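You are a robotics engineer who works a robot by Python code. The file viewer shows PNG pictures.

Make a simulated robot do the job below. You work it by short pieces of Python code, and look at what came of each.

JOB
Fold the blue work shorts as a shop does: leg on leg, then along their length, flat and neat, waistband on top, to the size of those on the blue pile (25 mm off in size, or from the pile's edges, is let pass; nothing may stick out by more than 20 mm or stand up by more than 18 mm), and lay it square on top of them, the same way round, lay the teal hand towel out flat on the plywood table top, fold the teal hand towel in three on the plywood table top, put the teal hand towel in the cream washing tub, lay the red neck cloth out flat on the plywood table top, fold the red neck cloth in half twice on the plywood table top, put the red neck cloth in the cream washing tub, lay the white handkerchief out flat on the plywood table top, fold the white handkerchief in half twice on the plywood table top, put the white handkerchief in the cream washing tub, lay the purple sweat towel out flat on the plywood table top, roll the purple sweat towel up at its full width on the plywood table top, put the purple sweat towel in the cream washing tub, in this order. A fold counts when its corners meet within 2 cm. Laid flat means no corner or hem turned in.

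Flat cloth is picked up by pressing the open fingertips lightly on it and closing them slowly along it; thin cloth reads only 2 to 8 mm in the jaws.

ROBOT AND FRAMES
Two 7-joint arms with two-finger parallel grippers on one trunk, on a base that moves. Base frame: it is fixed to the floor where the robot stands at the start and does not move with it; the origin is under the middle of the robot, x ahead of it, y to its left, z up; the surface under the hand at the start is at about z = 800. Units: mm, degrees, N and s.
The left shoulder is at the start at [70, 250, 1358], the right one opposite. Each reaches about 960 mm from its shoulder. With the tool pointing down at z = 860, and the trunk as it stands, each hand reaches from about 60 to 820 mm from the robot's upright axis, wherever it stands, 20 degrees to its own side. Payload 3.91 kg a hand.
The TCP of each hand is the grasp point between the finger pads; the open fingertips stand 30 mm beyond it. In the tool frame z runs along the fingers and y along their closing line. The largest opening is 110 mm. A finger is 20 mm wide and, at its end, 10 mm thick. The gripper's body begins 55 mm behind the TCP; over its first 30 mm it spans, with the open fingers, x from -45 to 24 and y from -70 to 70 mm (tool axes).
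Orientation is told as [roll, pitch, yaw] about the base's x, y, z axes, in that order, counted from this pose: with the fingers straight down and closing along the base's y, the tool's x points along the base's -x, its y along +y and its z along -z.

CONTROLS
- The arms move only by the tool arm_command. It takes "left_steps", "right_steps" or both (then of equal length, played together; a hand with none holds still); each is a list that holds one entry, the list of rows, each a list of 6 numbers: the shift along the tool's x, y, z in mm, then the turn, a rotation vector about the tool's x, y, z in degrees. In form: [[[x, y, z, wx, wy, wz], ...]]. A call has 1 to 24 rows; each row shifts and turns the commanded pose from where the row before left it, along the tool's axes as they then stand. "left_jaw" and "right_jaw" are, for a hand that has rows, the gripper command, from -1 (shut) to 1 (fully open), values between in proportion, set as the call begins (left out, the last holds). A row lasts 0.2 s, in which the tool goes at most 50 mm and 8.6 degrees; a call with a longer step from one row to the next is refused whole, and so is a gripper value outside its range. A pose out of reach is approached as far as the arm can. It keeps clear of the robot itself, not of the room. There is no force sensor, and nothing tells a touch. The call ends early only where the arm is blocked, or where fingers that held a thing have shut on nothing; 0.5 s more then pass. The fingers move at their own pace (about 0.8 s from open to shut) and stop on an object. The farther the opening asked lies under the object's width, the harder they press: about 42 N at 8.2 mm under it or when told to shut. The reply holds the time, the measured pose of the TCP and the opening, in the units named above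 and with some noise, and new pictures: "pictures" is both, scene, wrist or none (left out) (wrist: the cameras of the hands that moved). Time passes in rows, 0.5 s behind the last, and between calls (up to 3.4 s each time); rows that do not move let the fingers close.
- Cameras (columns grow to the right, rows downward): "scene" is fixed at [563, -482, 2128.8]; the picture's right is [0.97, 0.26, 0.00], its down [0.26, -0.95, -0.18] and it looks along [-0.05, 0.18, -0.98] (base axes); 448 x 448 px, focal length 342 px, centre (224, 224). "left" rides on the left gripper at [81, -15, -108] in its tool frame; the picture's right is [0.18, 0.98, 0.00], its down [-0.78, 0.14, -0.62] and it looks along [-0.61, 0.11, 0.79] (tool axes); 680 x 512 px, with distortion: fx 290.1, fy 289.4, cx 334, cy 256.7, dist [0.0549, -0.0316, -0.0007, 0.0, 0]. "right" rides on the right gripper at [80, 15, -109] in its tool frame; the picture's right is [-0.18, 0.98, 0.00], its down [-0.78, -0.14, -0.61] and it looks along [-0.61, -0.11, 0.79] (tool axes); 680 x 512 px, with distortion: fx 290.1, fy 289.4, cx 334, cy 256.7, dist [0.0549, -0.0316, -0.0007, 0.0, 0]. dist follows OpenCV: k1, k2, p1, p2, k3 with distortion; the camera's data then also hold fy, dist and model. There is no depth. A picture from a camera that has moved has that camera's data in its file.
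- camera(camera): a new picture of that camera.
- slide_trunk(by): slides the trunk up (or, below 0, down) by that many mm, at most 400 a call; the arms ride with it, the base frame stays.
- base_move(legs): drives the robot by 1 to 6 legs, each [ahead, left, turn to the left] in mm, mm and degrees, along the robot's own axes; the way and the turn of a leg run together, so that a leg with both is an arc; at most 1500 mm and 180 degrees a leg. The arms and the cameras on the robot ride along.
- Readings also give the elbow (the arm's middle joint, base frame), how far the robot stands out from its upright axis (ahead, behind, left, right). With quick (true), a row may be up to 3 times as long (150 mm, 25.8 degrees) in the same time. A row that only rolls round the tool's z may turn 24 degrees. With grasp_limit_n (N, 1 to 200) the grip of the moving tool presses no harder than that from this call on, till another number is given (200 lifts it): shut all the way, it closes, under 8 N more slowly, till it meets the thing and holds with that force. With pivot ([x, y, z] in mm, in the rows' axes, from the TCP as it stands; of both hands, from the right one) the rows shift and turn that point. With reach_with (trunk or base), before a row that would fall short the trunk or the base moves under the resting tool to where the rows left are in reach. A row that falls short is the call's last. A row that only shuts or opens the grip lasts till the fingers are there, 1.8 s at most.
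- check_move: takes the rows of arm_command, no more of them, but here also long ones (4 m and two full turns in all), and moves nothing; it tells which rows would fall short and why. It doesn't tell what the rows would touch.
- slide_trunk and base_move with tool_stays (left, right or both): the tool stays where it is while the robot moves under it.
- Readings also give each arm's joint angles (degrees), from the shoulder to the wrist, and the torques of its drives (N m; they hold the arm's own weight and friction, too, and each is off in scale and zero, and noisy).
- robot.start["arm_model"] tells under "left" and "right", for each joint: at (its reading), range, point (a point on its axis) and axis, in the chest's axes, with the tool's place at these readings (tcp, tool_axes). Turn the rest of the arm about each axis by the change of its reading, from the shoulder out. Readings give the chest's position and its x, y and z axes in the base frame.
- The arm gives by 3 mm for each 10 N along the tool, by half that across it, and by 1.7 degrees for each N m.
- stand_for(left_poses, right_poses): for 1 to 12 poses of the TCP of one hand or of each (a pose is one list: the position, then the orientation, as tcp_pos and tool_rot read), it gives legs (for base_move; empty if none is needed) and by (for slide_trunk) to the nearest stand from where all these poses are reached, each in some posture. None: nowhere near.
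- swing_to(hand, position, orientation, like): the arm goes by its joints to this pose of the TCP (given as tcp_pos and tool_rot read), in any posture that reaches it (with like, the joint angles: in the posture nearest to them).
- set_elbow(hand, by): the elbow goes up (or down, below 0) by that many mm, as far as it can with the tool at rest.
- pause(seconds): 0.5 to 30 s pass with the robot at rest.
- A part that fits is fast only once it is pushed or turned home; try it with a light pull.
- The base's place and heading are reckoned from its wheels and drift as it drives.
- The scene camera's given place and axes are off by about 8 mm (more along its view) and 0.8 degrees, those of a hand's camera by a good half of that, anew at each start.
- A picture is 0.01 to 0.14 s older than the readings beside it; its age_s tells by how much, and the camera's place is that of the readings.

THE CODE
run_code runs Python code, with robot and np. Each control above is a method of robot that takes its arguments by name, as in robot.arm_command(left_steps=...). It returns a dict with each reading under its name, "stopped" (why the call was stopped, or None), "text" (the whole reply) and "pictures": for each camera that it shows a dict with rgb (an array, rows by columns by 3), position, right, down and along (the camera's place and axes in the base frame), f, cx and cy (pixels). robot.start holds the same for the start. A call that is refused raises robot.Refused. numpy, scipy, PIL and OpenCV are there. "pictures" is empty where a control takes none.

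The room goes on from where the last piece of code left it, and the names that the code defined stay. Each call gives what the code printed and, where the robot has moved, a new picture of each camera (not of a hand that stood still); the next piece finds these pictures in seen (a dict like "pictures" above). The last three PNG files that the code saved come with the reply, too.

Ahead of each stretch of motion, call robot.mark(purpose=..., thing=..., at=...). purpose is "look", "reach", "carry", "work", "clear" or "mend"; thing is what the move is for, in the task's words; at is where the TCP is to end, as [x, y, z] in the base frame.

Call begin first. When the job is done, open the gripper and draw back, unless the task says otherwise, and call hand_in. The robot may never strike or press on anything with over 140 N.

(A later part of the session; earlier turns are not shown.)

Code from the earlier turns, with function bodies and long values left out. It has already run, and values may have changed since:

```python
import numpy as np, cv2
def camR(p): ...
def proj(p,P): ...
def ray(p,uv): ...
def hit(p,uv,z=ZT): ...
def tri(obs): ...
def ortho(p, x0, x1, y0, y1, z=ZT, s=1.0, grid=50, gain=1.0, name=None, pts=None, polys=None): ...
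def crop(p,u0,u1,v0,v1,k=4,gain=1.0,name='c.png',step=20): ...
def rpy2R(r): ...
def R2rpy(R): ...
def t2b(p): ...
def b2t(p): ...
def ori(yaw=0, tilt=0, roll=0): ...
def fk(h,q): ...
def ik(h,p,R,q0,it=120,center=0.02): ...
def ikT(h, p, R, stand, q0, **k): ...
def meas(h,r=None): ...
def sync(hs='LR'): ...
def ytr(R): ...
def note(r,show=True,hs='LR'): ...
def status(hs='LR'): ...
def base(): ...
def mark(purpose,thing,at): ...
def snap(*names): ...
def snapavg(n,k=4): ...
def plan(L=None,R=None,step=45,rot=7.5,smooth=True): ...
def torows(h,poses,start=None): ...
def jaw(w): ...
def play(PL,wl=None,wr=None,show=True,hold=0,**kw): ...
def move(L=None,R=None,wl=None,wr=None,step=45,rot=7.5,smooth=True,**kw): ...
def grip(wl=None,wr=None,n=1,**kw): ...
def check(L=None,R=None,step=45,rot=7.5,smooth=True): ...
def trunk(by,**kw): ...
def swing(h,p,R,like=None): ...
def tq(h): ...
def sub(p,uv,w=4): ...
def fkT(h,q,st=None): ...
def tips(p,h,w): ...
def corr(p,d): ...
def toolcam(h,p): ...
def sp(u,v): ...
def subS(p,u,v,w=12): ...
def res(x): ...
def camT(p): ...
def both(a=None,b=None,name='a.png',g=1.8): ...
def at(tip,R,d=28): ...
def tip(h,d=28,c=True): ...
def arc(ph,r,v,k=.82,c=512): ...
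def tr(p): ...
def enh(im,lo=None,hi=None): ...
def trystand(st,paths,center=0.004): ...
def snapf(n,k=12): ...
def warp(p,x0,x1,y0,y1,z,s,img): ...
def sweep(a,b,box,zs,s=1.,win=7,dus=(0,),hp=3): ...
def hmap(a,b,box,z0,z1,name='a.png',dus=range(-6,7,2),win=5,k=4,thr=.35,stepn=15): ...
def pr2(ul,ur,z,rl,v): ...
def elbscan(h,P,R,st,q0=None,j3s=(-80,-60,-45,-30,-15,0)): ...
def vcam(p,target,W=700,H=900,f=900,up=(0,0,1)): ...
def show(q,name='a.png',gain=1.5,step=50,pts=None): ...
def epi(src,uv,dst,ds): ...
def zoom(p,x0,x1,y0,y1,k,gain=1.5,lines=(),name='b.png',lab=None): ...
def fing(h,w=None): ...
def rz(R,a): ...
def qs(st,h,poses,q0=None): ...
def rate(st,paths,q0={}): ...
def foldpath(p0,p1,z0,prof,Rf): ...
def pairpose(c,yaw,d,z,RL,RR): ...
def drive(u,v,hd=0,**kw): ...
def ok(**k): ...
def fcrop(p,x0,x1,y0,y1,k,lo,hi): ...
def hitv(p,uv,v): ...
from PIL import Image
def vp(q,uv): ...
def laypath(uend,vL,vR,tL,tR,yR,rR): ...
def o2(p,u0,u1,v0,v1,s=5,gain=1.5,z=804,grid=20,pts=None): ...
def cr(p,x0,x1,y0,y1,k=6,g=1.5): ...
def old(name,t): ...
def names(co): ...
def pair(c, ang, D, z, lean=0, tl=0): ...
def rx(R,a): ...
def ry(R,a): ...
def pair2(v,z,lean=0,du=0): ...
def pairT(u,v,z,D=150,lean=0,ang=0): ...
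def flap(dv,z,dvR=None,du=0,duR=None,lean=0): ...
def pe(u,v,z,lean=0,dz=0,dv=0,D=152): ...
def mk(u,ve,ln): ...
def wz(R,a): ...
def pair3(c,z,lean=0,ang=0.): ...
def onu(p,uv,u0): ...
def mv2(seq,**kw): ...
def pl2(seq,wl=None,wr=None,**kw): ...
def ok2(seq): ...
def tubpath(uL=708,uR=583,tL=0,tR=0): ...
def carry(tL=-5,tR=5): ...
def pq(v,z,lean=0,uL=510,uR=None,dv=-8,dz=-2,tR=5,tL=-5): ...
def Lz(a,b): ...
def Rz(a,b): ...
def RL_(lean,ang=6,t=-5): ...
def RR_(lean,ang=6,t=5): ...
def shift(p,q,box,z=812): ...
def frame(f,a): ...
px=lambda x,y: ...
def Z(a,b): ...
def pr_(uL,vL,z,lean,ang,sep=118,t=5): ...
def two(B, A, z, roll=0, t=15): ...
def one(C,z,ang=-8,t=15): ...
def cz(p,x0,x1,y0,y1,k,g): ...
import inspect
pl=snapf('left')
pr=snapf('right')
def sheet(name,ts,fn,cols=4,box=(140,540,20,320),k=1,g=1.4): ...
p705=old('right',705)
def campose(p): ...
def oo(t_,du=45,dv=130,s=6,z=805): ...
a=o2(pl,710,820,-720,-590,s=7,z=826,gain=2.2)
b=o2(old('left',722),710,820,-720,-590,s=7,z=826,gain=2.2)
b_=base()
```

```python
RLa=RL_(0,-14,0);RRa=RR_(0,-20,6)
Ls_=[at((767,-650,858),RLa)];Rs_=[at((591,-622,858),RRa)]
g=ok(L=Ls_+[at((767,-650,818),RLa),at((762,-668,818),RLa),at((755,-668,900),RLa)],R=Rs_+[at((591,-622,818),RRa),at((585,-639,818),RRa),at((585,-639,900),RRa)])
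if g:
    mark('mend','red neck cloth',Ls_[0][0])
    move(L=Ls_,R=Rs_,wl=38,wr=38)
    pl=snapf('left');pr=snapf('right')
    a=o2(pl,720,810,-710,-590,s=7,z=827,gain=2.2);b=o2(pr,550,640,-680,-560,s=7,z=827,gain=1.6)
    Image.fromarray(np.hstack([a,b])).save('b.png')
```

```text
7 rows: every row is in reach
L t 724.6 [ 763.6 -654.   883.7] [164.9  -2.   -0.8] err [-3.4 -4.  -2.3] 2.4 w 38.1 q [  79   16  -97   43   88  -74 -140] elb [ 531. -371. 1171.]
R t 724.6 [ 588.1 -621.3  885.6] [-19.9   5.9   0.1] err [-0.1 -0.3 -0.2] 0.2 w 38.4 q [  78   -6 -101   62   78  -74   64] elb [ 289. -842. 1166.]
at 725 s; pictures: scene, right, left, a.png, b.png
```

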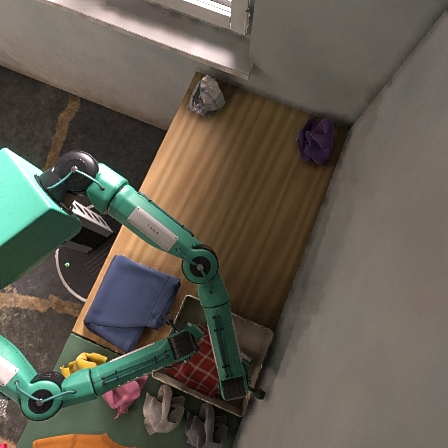

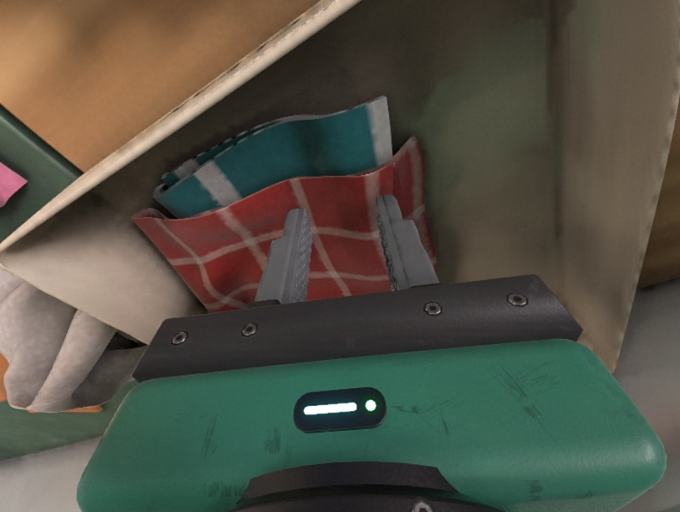

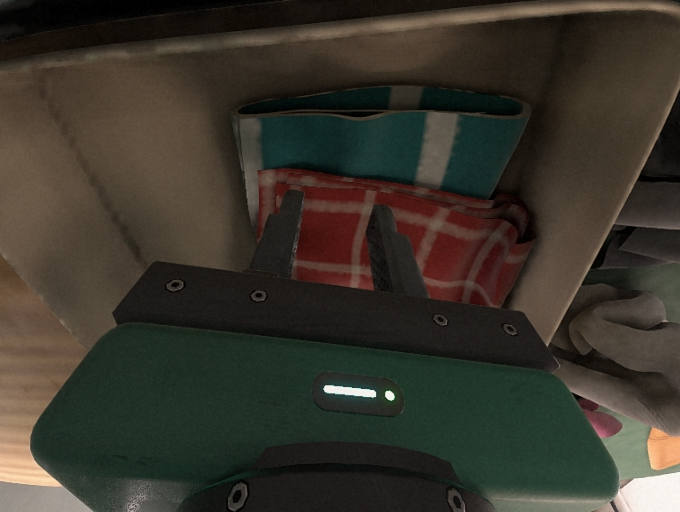

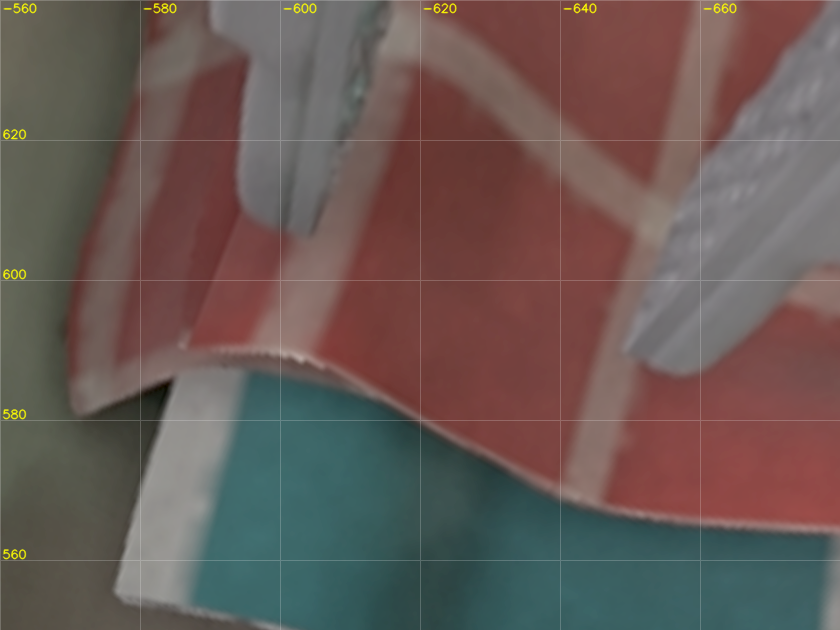

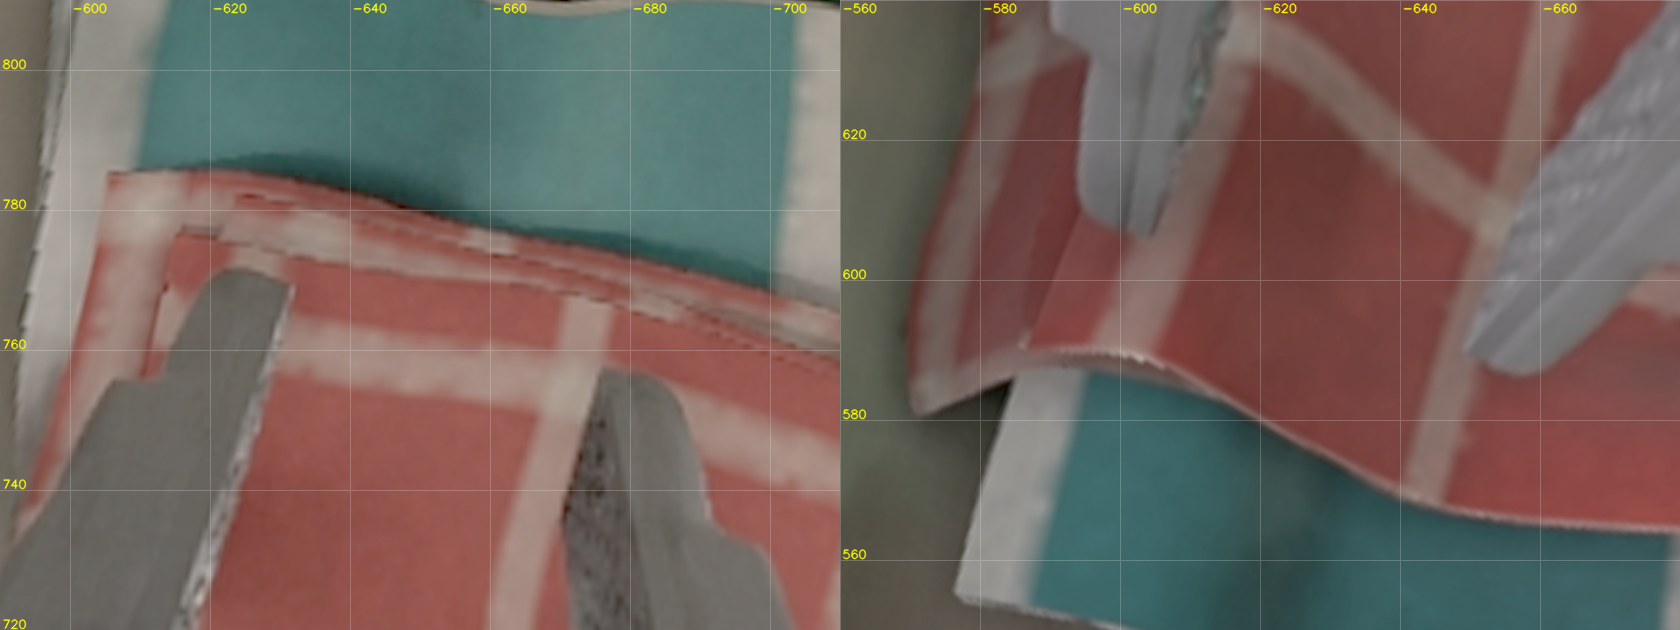

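```python
Ls_=[at((765.5,-651,832),RLa)];Rs_=[at((587.5,-628,834),RRa)]
if ok(L=Ls_,R=Rs_):
    move(L=Ls_,R=Rs_,step=15)
    pl=snapf('left');pr=snapf('right')
    print(tip('L',c=False),tip('R',c=False))
    a=o2(pl,720,810,-710,-590,s=7,z=828,gain=2.2);b=o2(pr,550,640,-680,-560,s=7,z=830,gain=1.6)
    Image.fromarray(np.hstack([a,b])).save('a.png')
```

```text
1 rows: every row is in reach
L t 725.5 [ 764.3 -652.3  858.4] [166.   -2.6   0.1] err [-1.2 -1.3 -1.6] 2.6 w 38.1 q [  76   16  -96   41   87  -71 -140] elb [ 527. -373. 1156.]
R t 725.5 [ 585.7 -627.2  862. ] [-19.9   5.9   0.1] err [ 0.9 -0.2  0.2] 0.2 w 38.4 q [  76   -6 -101   62   77  -72   64] elb [ 285. -844. 1152.]
[ 765.5 -652.7  830.4] [ 588.4 -628.2  834.1]
at 726 s; pictures: scene, right, left, a.png
```

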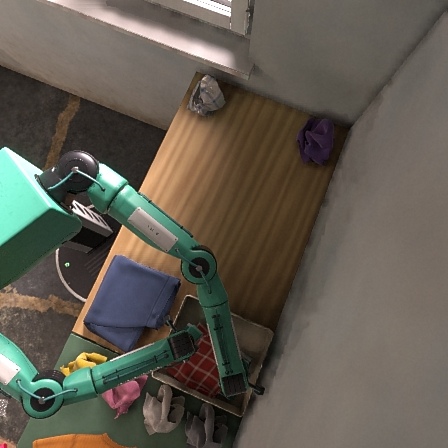

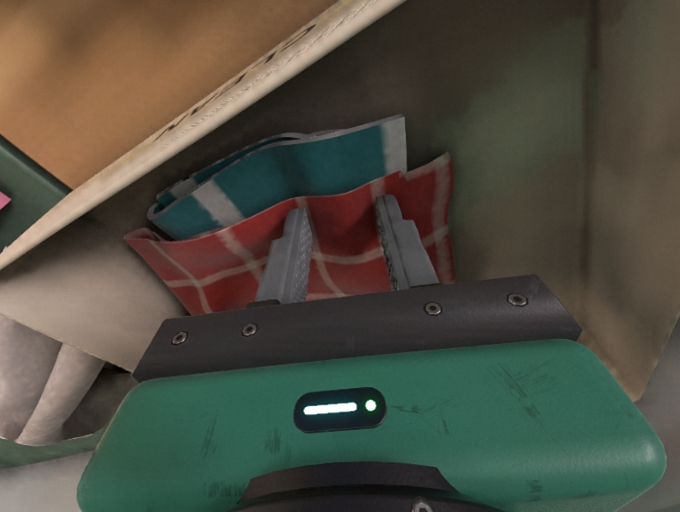

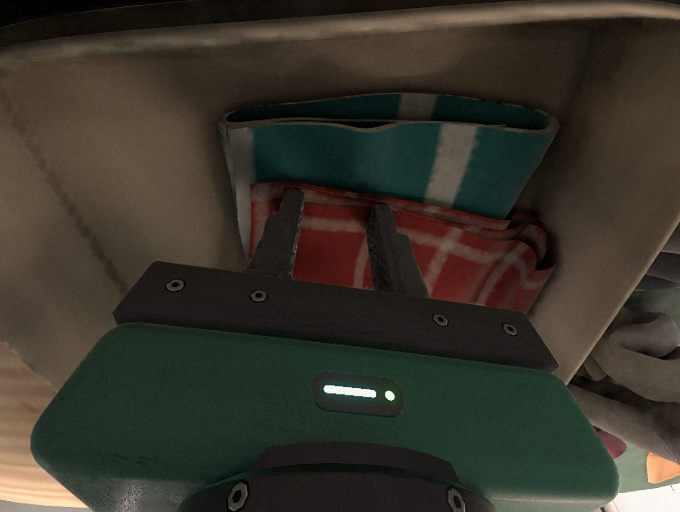

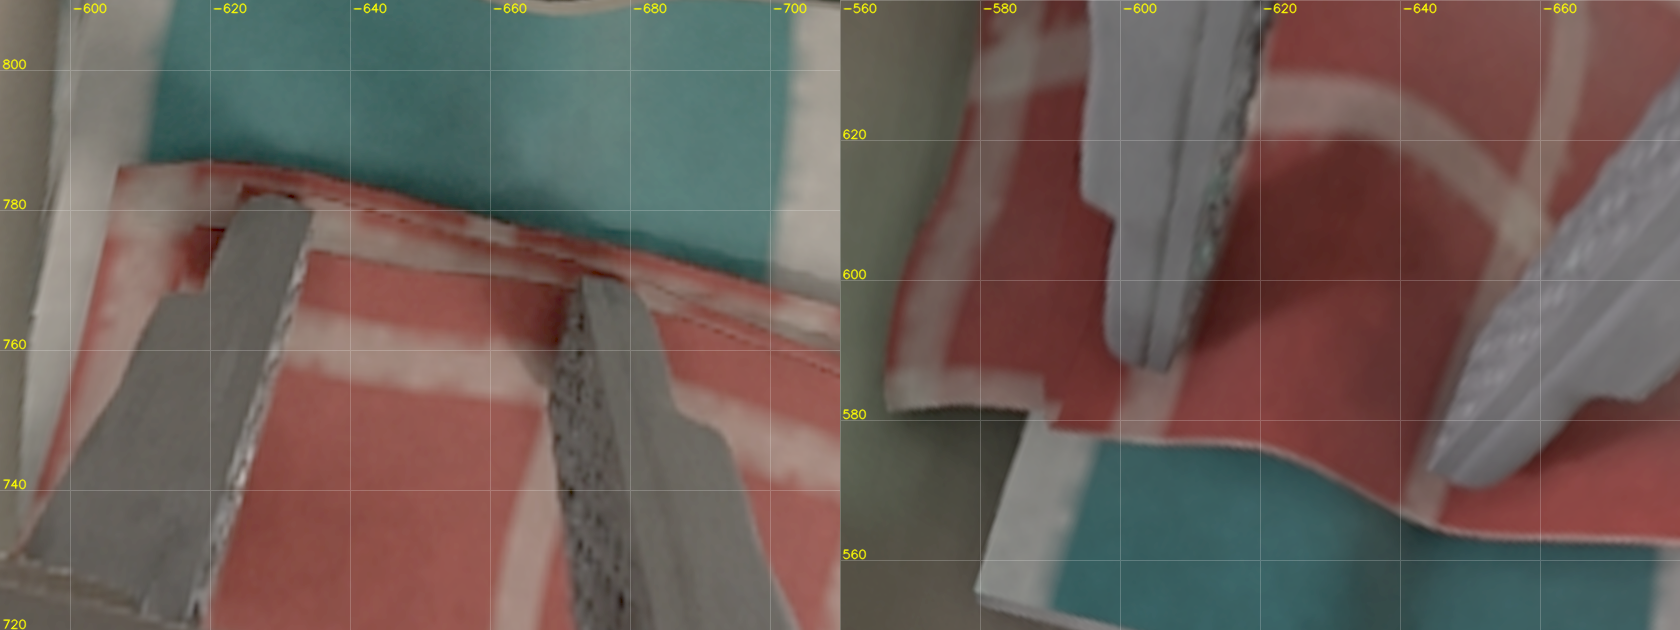

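```python
def pinsweep(P,w0,dirs,limit=30,n=4,zup=0,lead=1):
    # P: {'L':(tip,R)}; dirs: unit vector toward the finger that stays still
    out={}
    for h,(c,R_) in P.items():
        c=np.array(c,float);d=np.array([*dirs[h],0.])
        out[h]=[at(c+d*(w0/2-1)*min(1,(i+1)/n)+[0,0,zup*(i+1)/n],R_) for i in range(n)]
    return out
cL=(765.3,-650,825);cR=(585,-627,824)
eL=np.array([-np.sin(np.radians(14)),-np.cos(np.radians(14))]);eR=np.array([-np.sin(np.radians(20)),-np.cos(np.radians(20))])
PS=pinsweep({'L':(cL,RLa),'R':(cR,RRa)},38,{'L':eL,'R':eR},n=3)
if ok(L=[at(cL,RLa)]+PS['L'],R=[at(cR,RRa)]+PS['R']):
    move(L=[at(cL,RLa)],R=[at(cR,RRa)],step=6)
    play(PS,0,0,hold=2,grasp_limit_n=30)
    pl=snapf('left');pr=snapf('right')
    print(tip('L',c=False),tip('R',c=False))
    Image.fromarray(np.hstack([cr(pl,220,460,110,280,4,2.6),cr(pr,220,460,110,280,4,1.8)])).save('a.png')
```

```text
1 rows: every row is in reach
L t 726.6 [ 763.9 -652.2  854.2] [166.   -2.5   0.1] err [-1.4 -2.2  1.2] 2.5 w 38.1 q [  76   15  -96   40   87  -71 -140] elb [ 525. -377. 1153.]
R t 726.6 [ 581.9 -626.2  853.4] [-19.9   6.    0.2] err [-0.3 -0.2  1.6] 0.2 w 38.4 q [  76   -6 -102   61   76  -71   64] elb [ 283. -843. 1146.]
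L t 728.5 [ 760.7 -668.6  852.9] [166.4  -1.   -0.1] err [-0.3 -1.2 -0.1] 1.1 w 1.9 q [  76   11  -95   34   88  -73 -142] elb [ 517. -402. 1149.]
R t 728.5 [ 576.6 -644.5  854.2] [-19.9   6.3  -0.2] err [ 0.5 -1.5  2.4] 0.4 w 2.2 q [  76   -3 -102   64   76  -71   64] elb [ 279. -860. 1151.]
[ 761.2 -668.7  824.9] [ 579.4 -645.6  826.4]
at 731 s; pictures: scene, right, left, a.png
```

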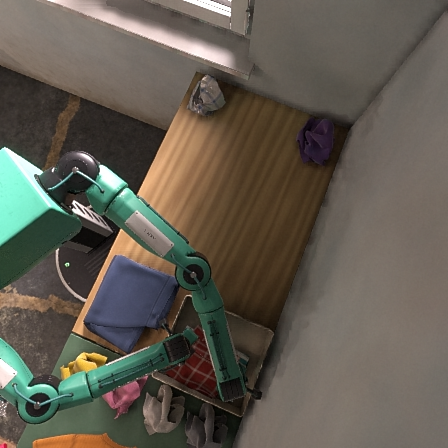

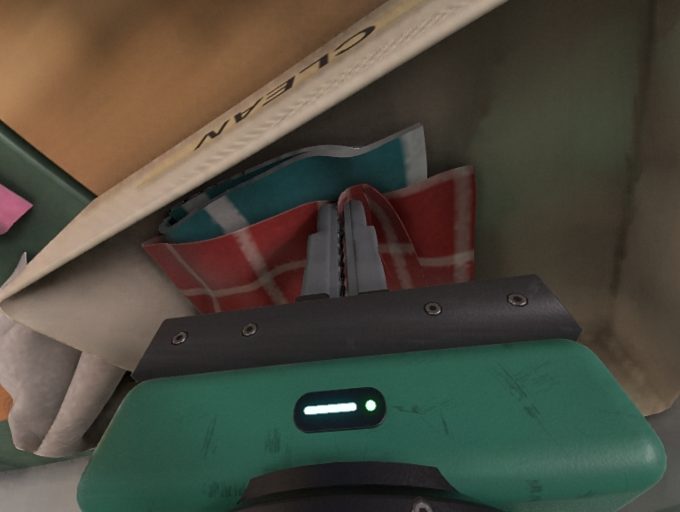

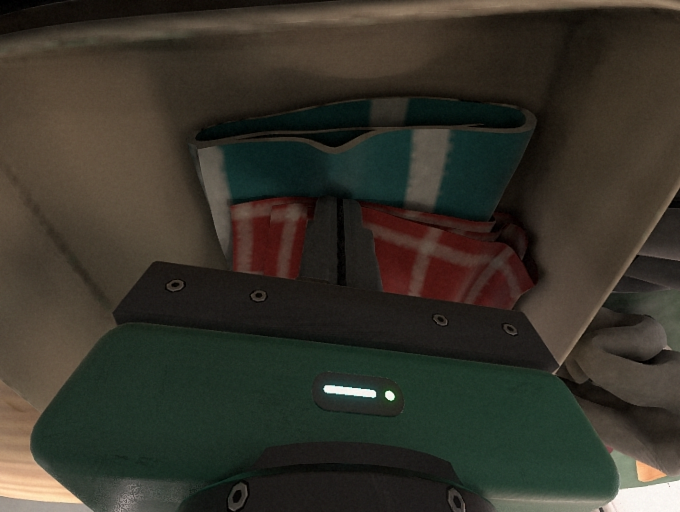

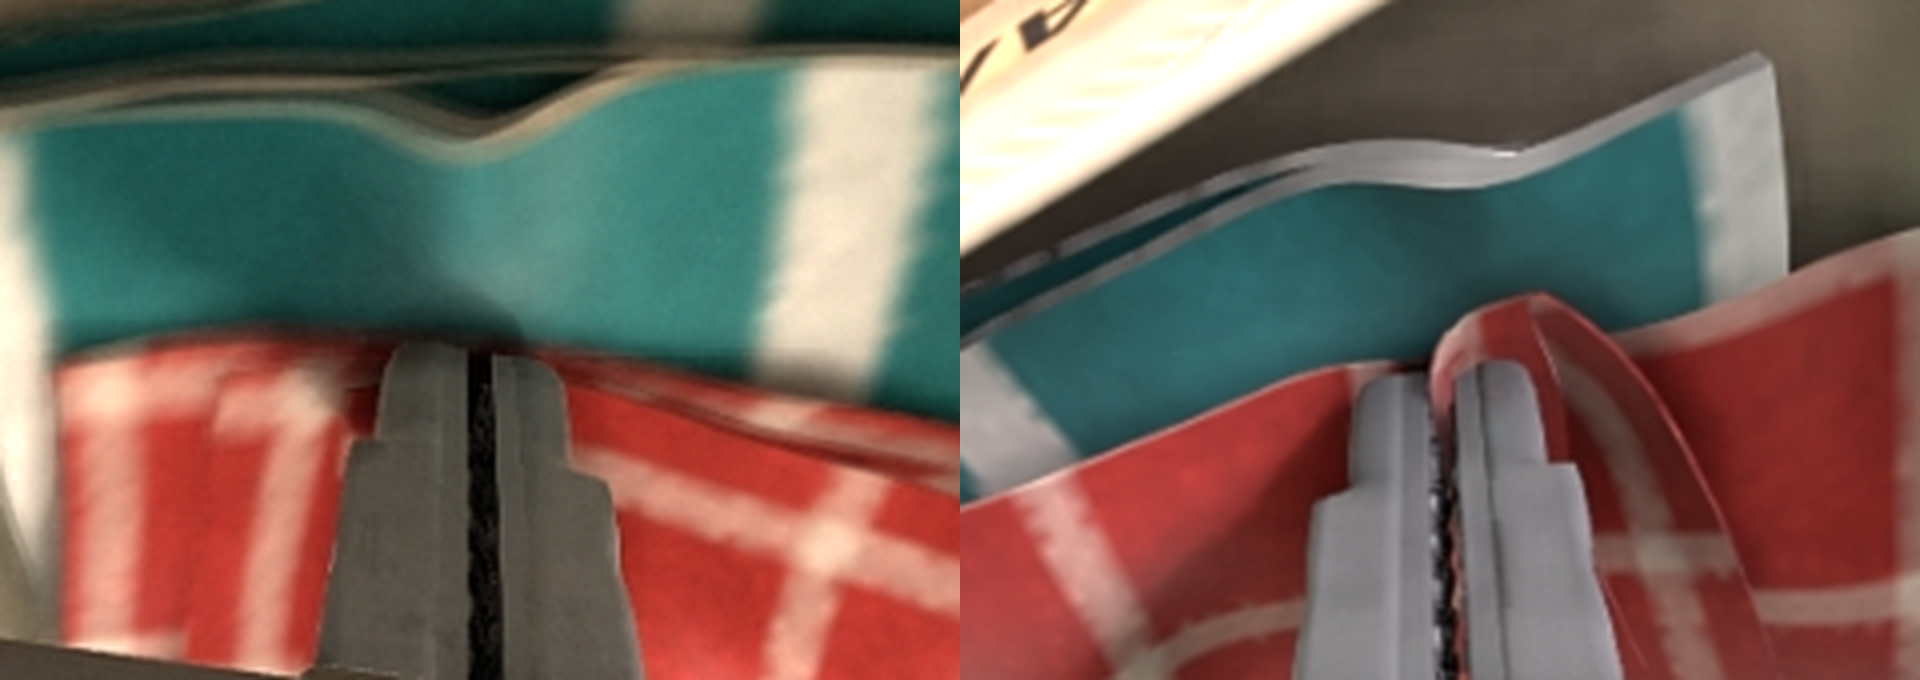

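```python
def RLh(yaw,t): return wz(ori(-180,-t,0),yaw)   # camera on the far/upper side, fingers pointing ahead by t
Lp_=[at((755,-668,890),RLh(-14,4)),at((715,-655,1020),RLh(-16,18)),at((670,-620,1190),RLh(-20,38)),at((640,-580,1330),RLh(-24,52))]
Rp_=[at((578,-640,850),RRa),at((560,-660,930),RRa),at((510,-740,1010),ori(-24,3,30)),at((473,-796,1040),ori(-27.7,0,62))]
print(ok(L=Lp_,R=Rp_))
rate((-29,-466,-27.7,1249),{'L':Lp_,'R':Rp_})
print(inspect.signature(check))
```

```text
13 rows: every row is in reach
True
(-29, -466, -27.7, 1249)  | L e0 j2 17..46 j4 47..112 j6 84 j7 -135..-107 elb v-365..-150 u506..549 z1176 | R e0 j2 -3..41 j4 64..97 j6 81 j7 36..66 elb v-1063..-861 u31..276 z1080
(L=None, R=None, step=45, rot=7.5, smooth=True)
at 734 s; pictures: scene
```

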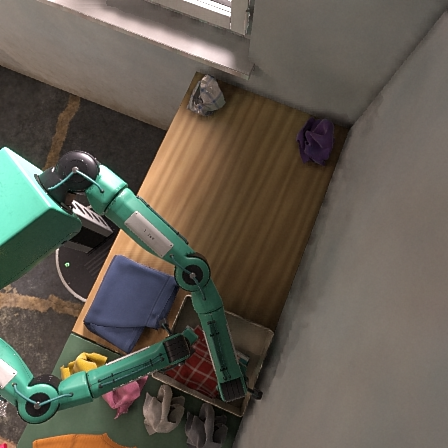

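```python
Lp_=[at((761,-668,828),RLh(-14,1)),at((755,-668,880),RLh(-14,4)),at((725,-660,990),RLh(-16,15))]
Rp_=[at((579,-640,834),RRa),at((568,-655,900),RRa),at((520,-710,980),ori(-24,5,15))]
if ok(L=Lp_,R=Rp_):
    mark('mend','red neck cloth',(621,-560,1400))
    grip(wr=24,grasp_limit_n=200) if False else None
    play({'R':[at((579,-642,828),RRa),at((579,-640,832),RRa)]},None,24)
    move(L=Lp_,R=Rp_,step=35)
```

```text
5 rows: every row is in reach
R t 738.8 [ 575.9 -639.8  859.9] [-19.9   6.1  -0. ] err [-0.3 -0.8  0.1] 0.1 w 24.3 q [  77   -4 -102   65   77  -72   64] elb [ 280. -859. 1154.]
L t 741.1 [ 717.2 -659.4 1015.5] [163.8 -14.9  -0.1] err [-0.8 -1.4 -1.5] 0.2 w 1.9 q [  90   28  -98   75   79  -75 -119] elb [ 550. -295. 1248.]
R t 741.1 [ 513.9 -716.5 1006.7] [-23.8   5.   14.8] err [-0.9 -0.9 -0.2] 0.2 w 24.3 q [ 84  20 -91  93  85 -72  70] elb [  199. -1001.  1212.]
at 741 s; pictures: scene, right, left
```

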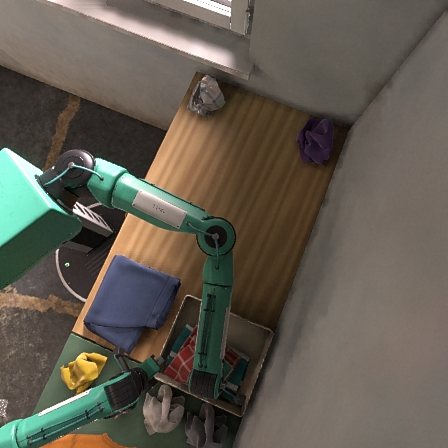

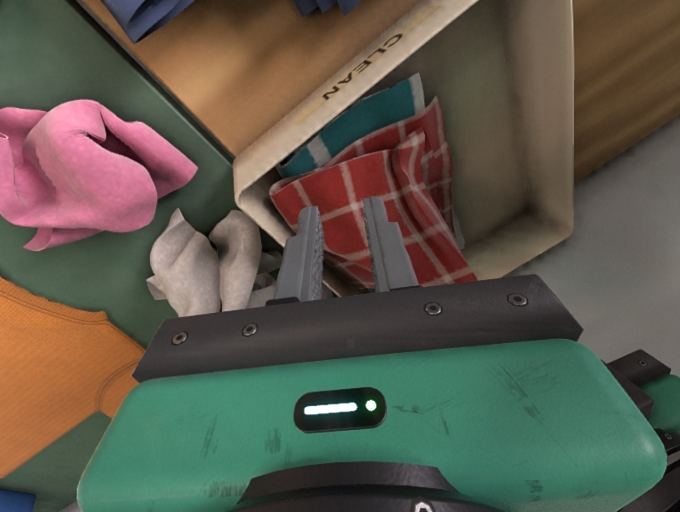

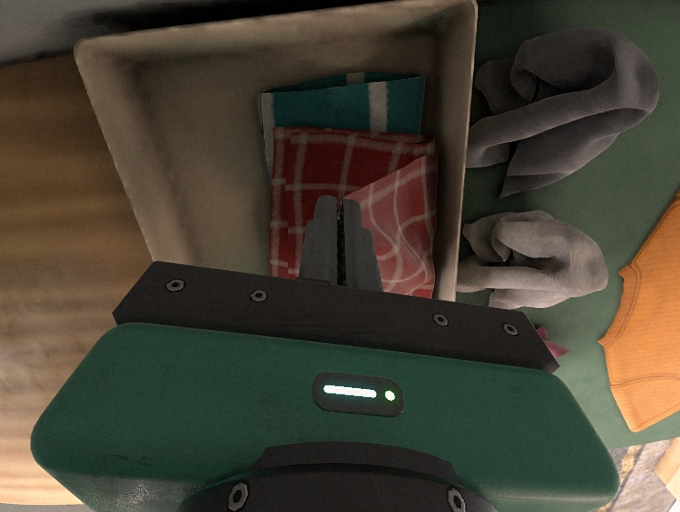

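```python
Lp_=[at((675,-630,1170),RLh(-20,36)),at((630,-585,1335),RLh(-27.7,55))]
if ok(L=Lp_):
    move(L=Lp_,step=40)
    trunk(110)
    pr=snapf('right',3);pl=snapf('left',3)
```

```text
9 rows: every row is in reach
L t 743.9 [ 609.3 -575.5 1349.3] [152.3 -55.   -0.2] err [-0.4 -1.2 -1.8] 0.2 w 1.9 q [ 118   48  -89  116   65  -82 -110] elb [ 504. -142. 1381.]
L t 746.0 [ 610.2 -575.5 1458.5] [152.4 -55.   -0.2] err [0. 0. 0.] 0.0 w 1.9 q [ 118   48  -90  116   65  -81 -110] elb [ 502. -141. 1494.]
R t 746.0 [ 514.7 -716.  1116.3] [-23.8   5.   14.8] err [0. 0. 0.] 0.0 w 24.3 q [ 84  20 -91  92  85 -72  69] elb [  199. -1000.  1321.]
base [ -29.4 -465.6  -27.7 1359.3]
at 747 s; pictures: scene, right, left
```

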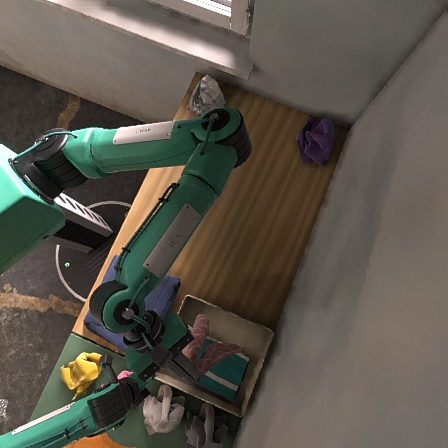

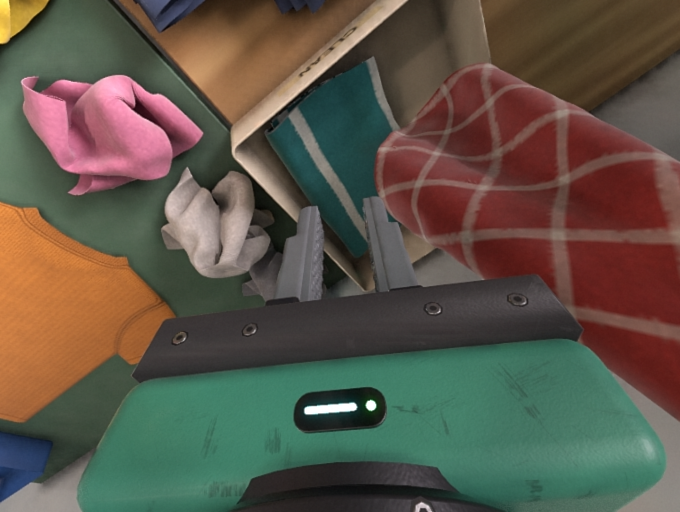

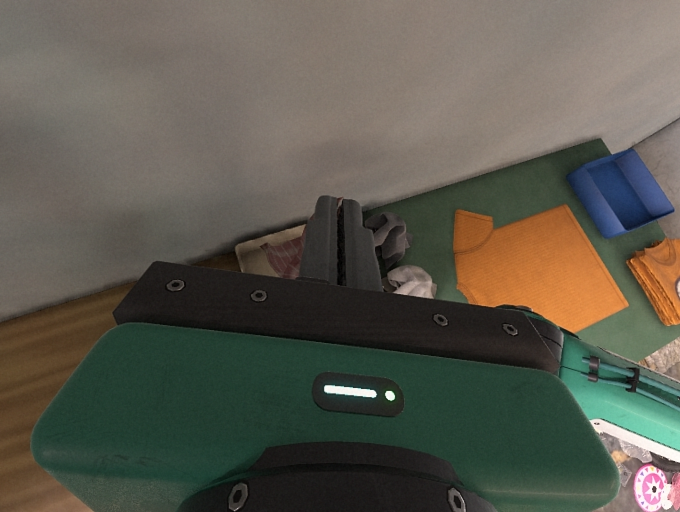

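```python
drive(-58,-241,0)
Rl_=at((530,-300,1040),ori(0,0,68))
Ll_=at((565,-20,1420),RLh(0,58))
if ok(L=[Ll_],R=[Rl_]):
    move(L=[Ll_],R=[Rl_],wr=60)
    pr=snapf('right',3);ps=snapf('scene',3)
```

```text
L t 752.3 [ 558.8  -41.3 1459.3] [180. -55.   0.] err [0. 0. 0.] 0.0 w 1.9 q [ 118   48  -90  116   65  -81 -110] elb [ 262.  294. 1495.]
R t 752.3 [ 540.1 -209.6 1116.4] [ 3.9  5.  14.8] err [0. 0. 0.] 0.0 w 24.3 q [ 84  20 -91  92  85 -72  69] elb [ 394. -607. 1321.]
base [ -58.1 -239.    -0.  1359.3]
8 rows: every row is in reach
L t 755.3 [ 540.1  -20.  1434.4] [179.8 -57.8  -0.1] err [-1.1  0.  -0.4] 0.3 w 1.9 q [ 117   54  -90  123   60  -79 -108] elb [ 240.  320. 1473.]
R t 755.3 [ 530.1 -325.5 1050.5] [ 0.4  0.3 67.8] err [0.1 0.5 0. ] 0.3 w 60.2 q [ 48  42 -64  92 124 -49  15] elb [ 248. -744. 1159.]
at 756 s; pictures: scene, right, left
```

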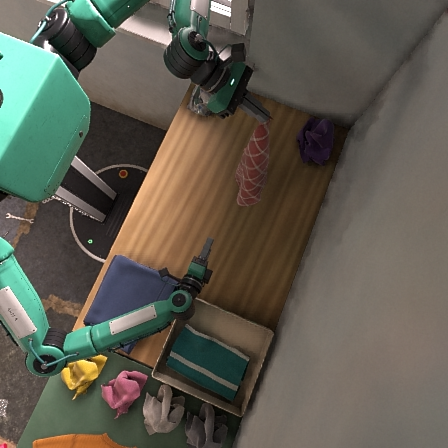

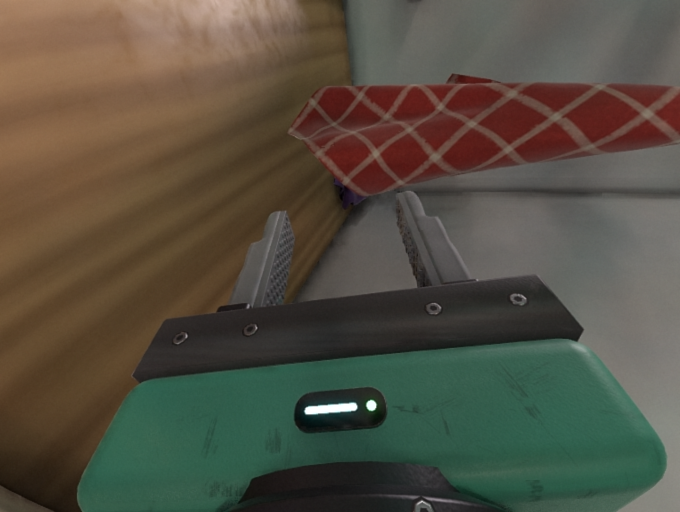

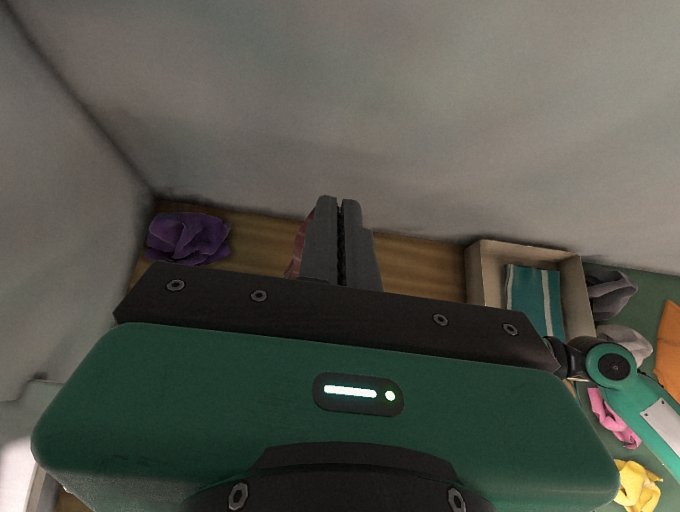

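```python
note(robot.pause(seconds=1.5),False)
pr=snapf('right',4);ps=snapf('scene',8);pl=snapf('left',4)
q=vcam(pr,(550,-20,1100),W=600,H=1000,f=650);show(q,'a.png',gain=1.5)
Image.fromarray(cr(ps,215,295,105,225,9,1.8)).save('b.png')
Image.fromarray(cr(pl,250,420,170,300,6,2.2)).save('c.png')
```

```text
at 761 s; pictures: scene, a.png, b.png, c.png
```

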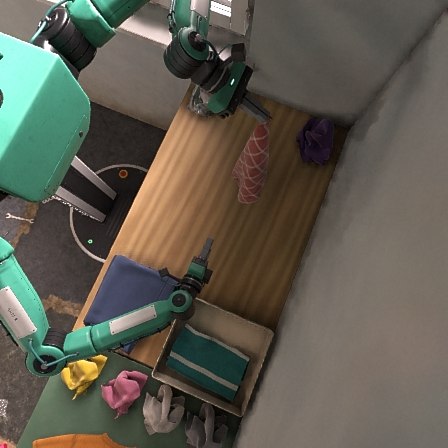

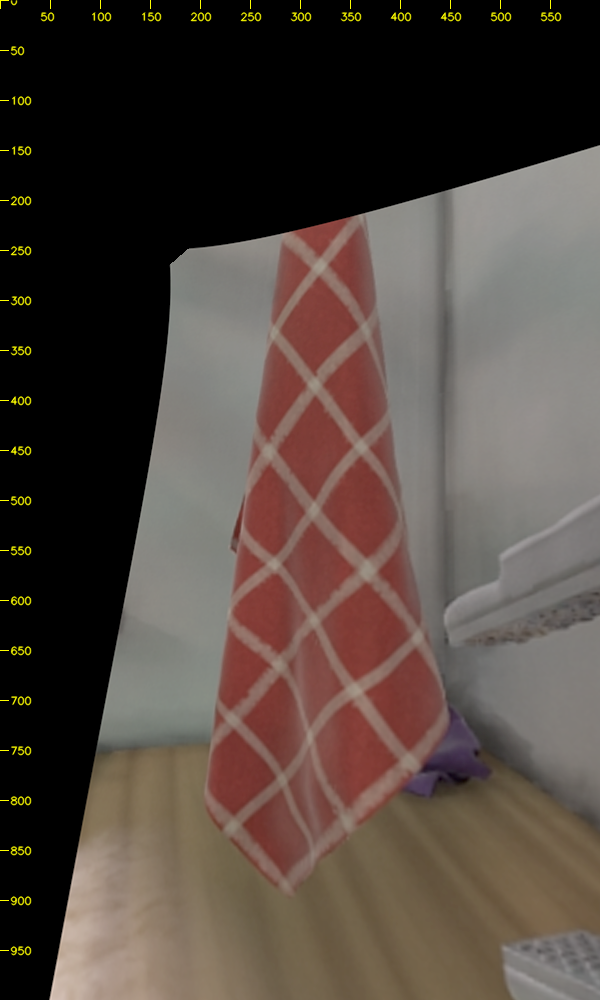

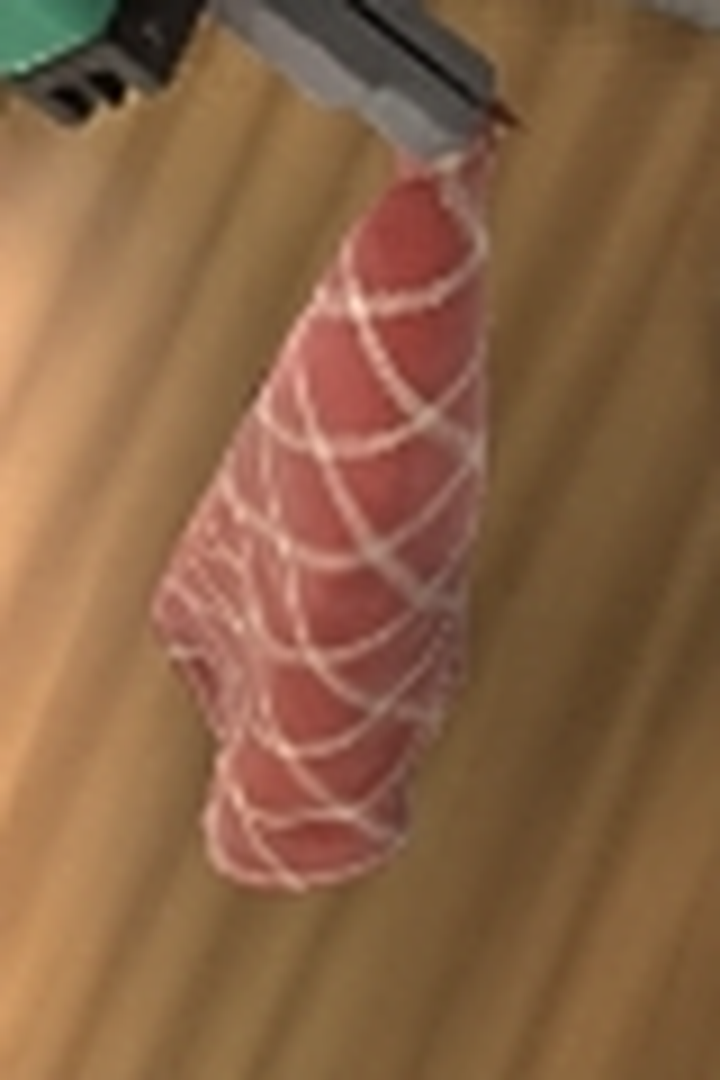

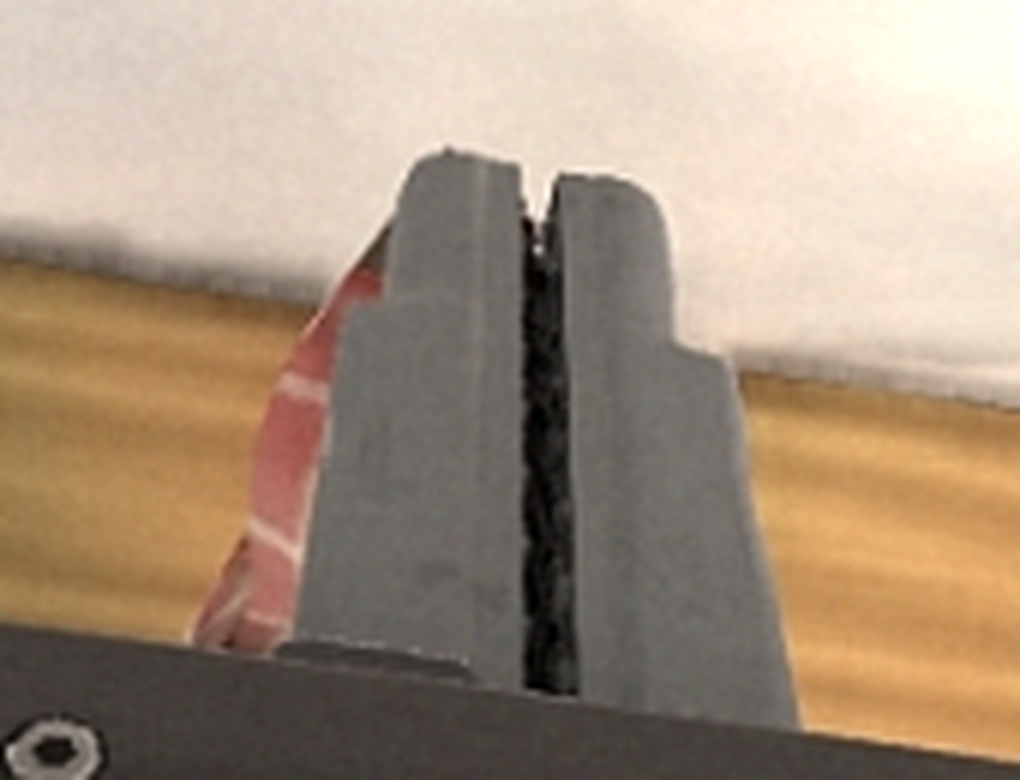

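```python
print(tri([(q,(233,552)),(ps,(234.4,177.8))]))
print(tri([(q,(290,894)),(ps,(215+300/9,105+890/9))]))
for Lt,Rt,yw in [((640,-150,1440),(430,-200,1050),20),((640,-120,1440),(440,-190,1050),30),((660,-150,1440),(450,-210,1050),25)]:
    rate((-58,-239,0,1359),{'L':[at(Lt,RLh(15,58))],'R':[at(Rt,ori(yw,90)),at(np.array(Rt)+[130,50,0],ori(yw,90))]})
```

```text
(array([ 511.5,  -64.3, 1069.3]), [11.4, 11.4])
(array([563.6, -69.8, 868.7]), [31.4, 31.4])
(-58, -239, 0, 1359)  | L e0 j2 23..23 j4 98..98 j6 90 j7 -91..-91 elb v152..152 u342..342 z1536 | R e0 j2 6..15 j4 98..117 j6 40 j7 65..67 elb v-580..-520 u31..142 z970
(-58, -239, 0, 1359)  | L e0 j2 27..27 j4 100..100 j6 89 j7 -93..-93 elb v178..178 u333..333 z1529 | R e0 j2 6..14 j4 97..117 j6 25 j7 51..54 elb v-576..-522 u18..140 z969
(-58, -239, 0, 1359)  | L e0 j2 22..22 j4 94..94 j6 88 j7 -94..-94 elb v146..146 u348..348 z1529 | R e0 j2 7..15 j4 97..117 j6 30 j7 58..60 elb v-583..-527 u24..143 z970
at 761 s; pictures: none, as the robot has not moved
```

```python
Lp_=[at((610,-80,1395),RLh(12,56)),at((650,-135,1340),RLh(25,52))]
Rp_=[at((480,-270,1030),ori(12,40,40)),at((465,-215,1005),ori(25,72,0))]
rate((-58,-239,0,1359),{'L':Lp_,'R':Rp_})
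if ok(L=Lp_,R=Rp_):
    mark('mend','red neck cloth',(590,-155,1000))
    move(L=Lp_,R=Rp_,wr=50,step=25)
    note(robot.pause(seconds=1.0),False)
    pr=snapf('right',3);ps=snapf('scene',6)
    q=vcam(pr,(640,-135,1000),W=700,H=900,f=600);show(q,'a.png',gain=1.5)
    Image.fromarray(cr(ps,230,330,140,260,8,1.8)).save('b.png')
```

```text
(-58, -239, 0, 1359)  | L e0 j2 21..36 j4 96..111 j6 92 j7 -93..-81 elb v138..232 u314..364 z1498 | R e0 j2 28..43 j4 117..120 j6 59 j7 72..83 elb v-747..-665 u202..227 z1055
13 rows: every row is in reach
L t 764.5 [ 630.1 -144.2 1357. ] [-155.   -52.3   -0.1] err [ 0.1  0.1 -0.2] 0.3 w 1.9 q [109  22 -97  98  56 -96 -83] elb [ 370.  144. 1481.]
R t 764.5 [ 441.8 -226.  1013. ] [25.2 72.1  0. ] err [ 0.9  0.3 -0.7] 0.2 w 50.2 q [ 37  30 -84 118 -29 -62  78] elb [ 230. -671. 1075.]
at 766 s; pictures: scene, right, left, a.png, b.png
```

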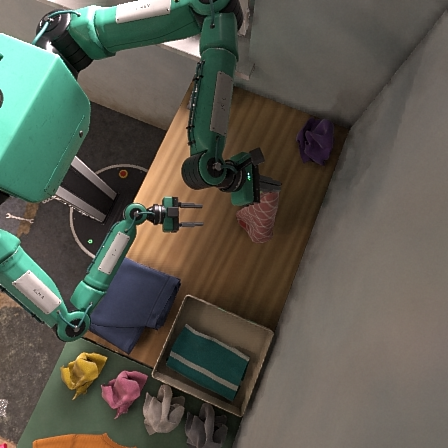

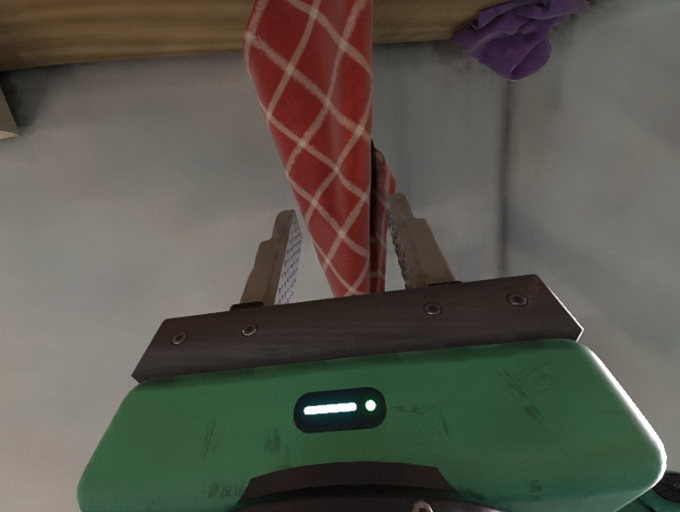

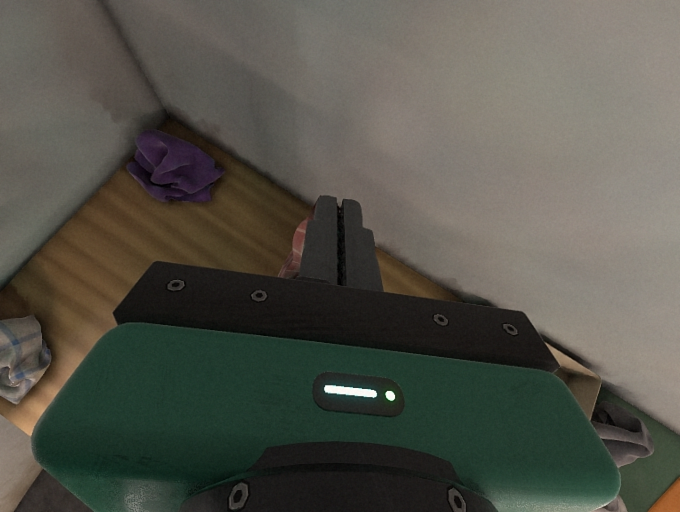

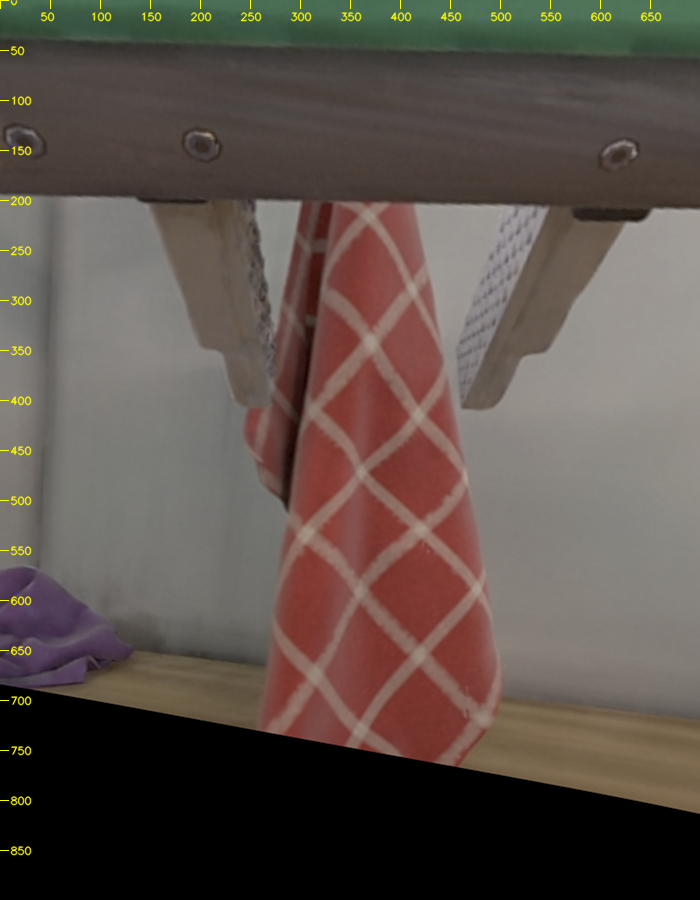

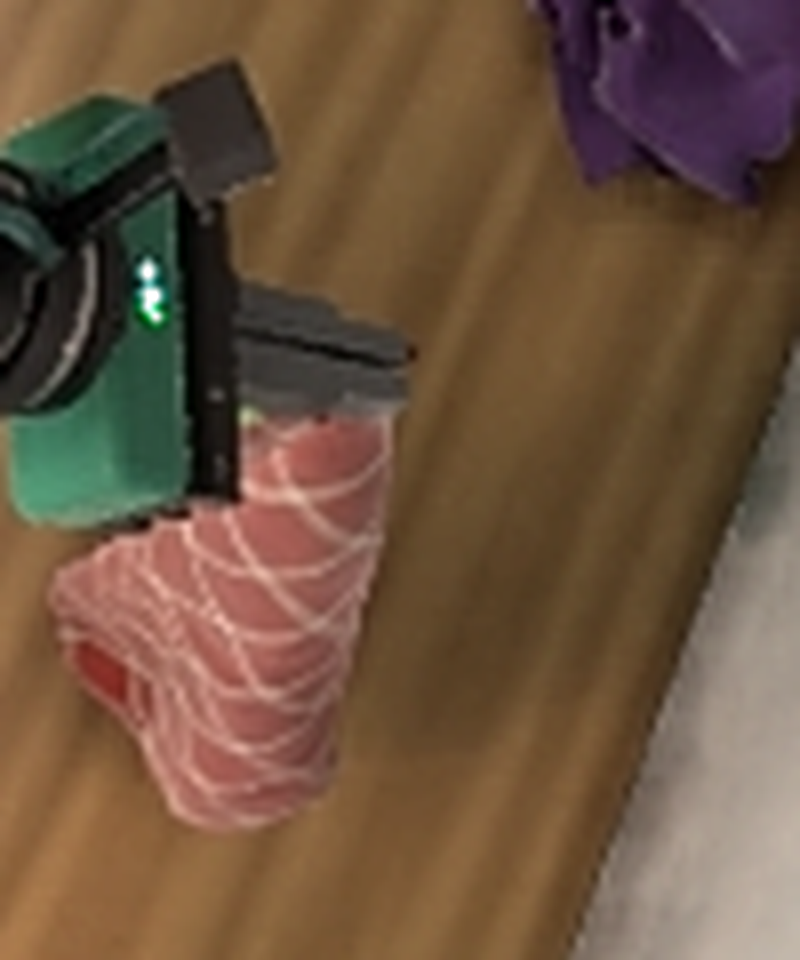

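```python
Lp_=[at((660,-175,1340),RLh(55,42))]
Rp_=[at((490,-195,1015),ori(10,72,0))]
rate((-58,-239,0,1359),{'L':Lp_,'R':Rp_})
if ok(L=Lp_,R=Rp_):
    move(L=Lp_,R=Rp_,wr=50,step=20,rot=5)
    note(robot.pause(seconds=0.8),False)
    pr=snapf('right',3);ps=snapf('scene',6)
    q=vcam(pr,(640,-175,1000),W=700,H=900,f=700);show(q,'a.png',gain=1.5)
    Image.fromarray(cr(ps,200,330,150,270,8,1.8)).save('b.png')
```

```text
(-58, -239, 0, 1359)  | L e0 j2 4..4 j4 68..68 j6 104 j7 -68..-68 elb v20..20 u381..381 z1513 | R e0 j2 17..17 j4 111..111 j6 75 j7 73..73 elb v-591..-591 u217..217 z1031
5 rows: every row is in reach
L t 768.7 [ 649.1 -189.7 1360.4] [-124.9  -41.8   -0.1] err [-0.1  0.7 -0.4] 0.2 w 1.9 q [ 114    5 -106   70   79 -104  -67] elb [ 379.   23. 1520.]
R t 768.7 [ 464.4 -198.8 1023.5] [ 9.7 71.8 -0.1] err [ 0.6  0.8 -0.2] 0.4 w 50.2 q [ 35  18 -80 112 -32 -79  77] elb [ 237. -595. 1045.]
at 771 s; pictures: scene, right, left, a.png, b.png
```

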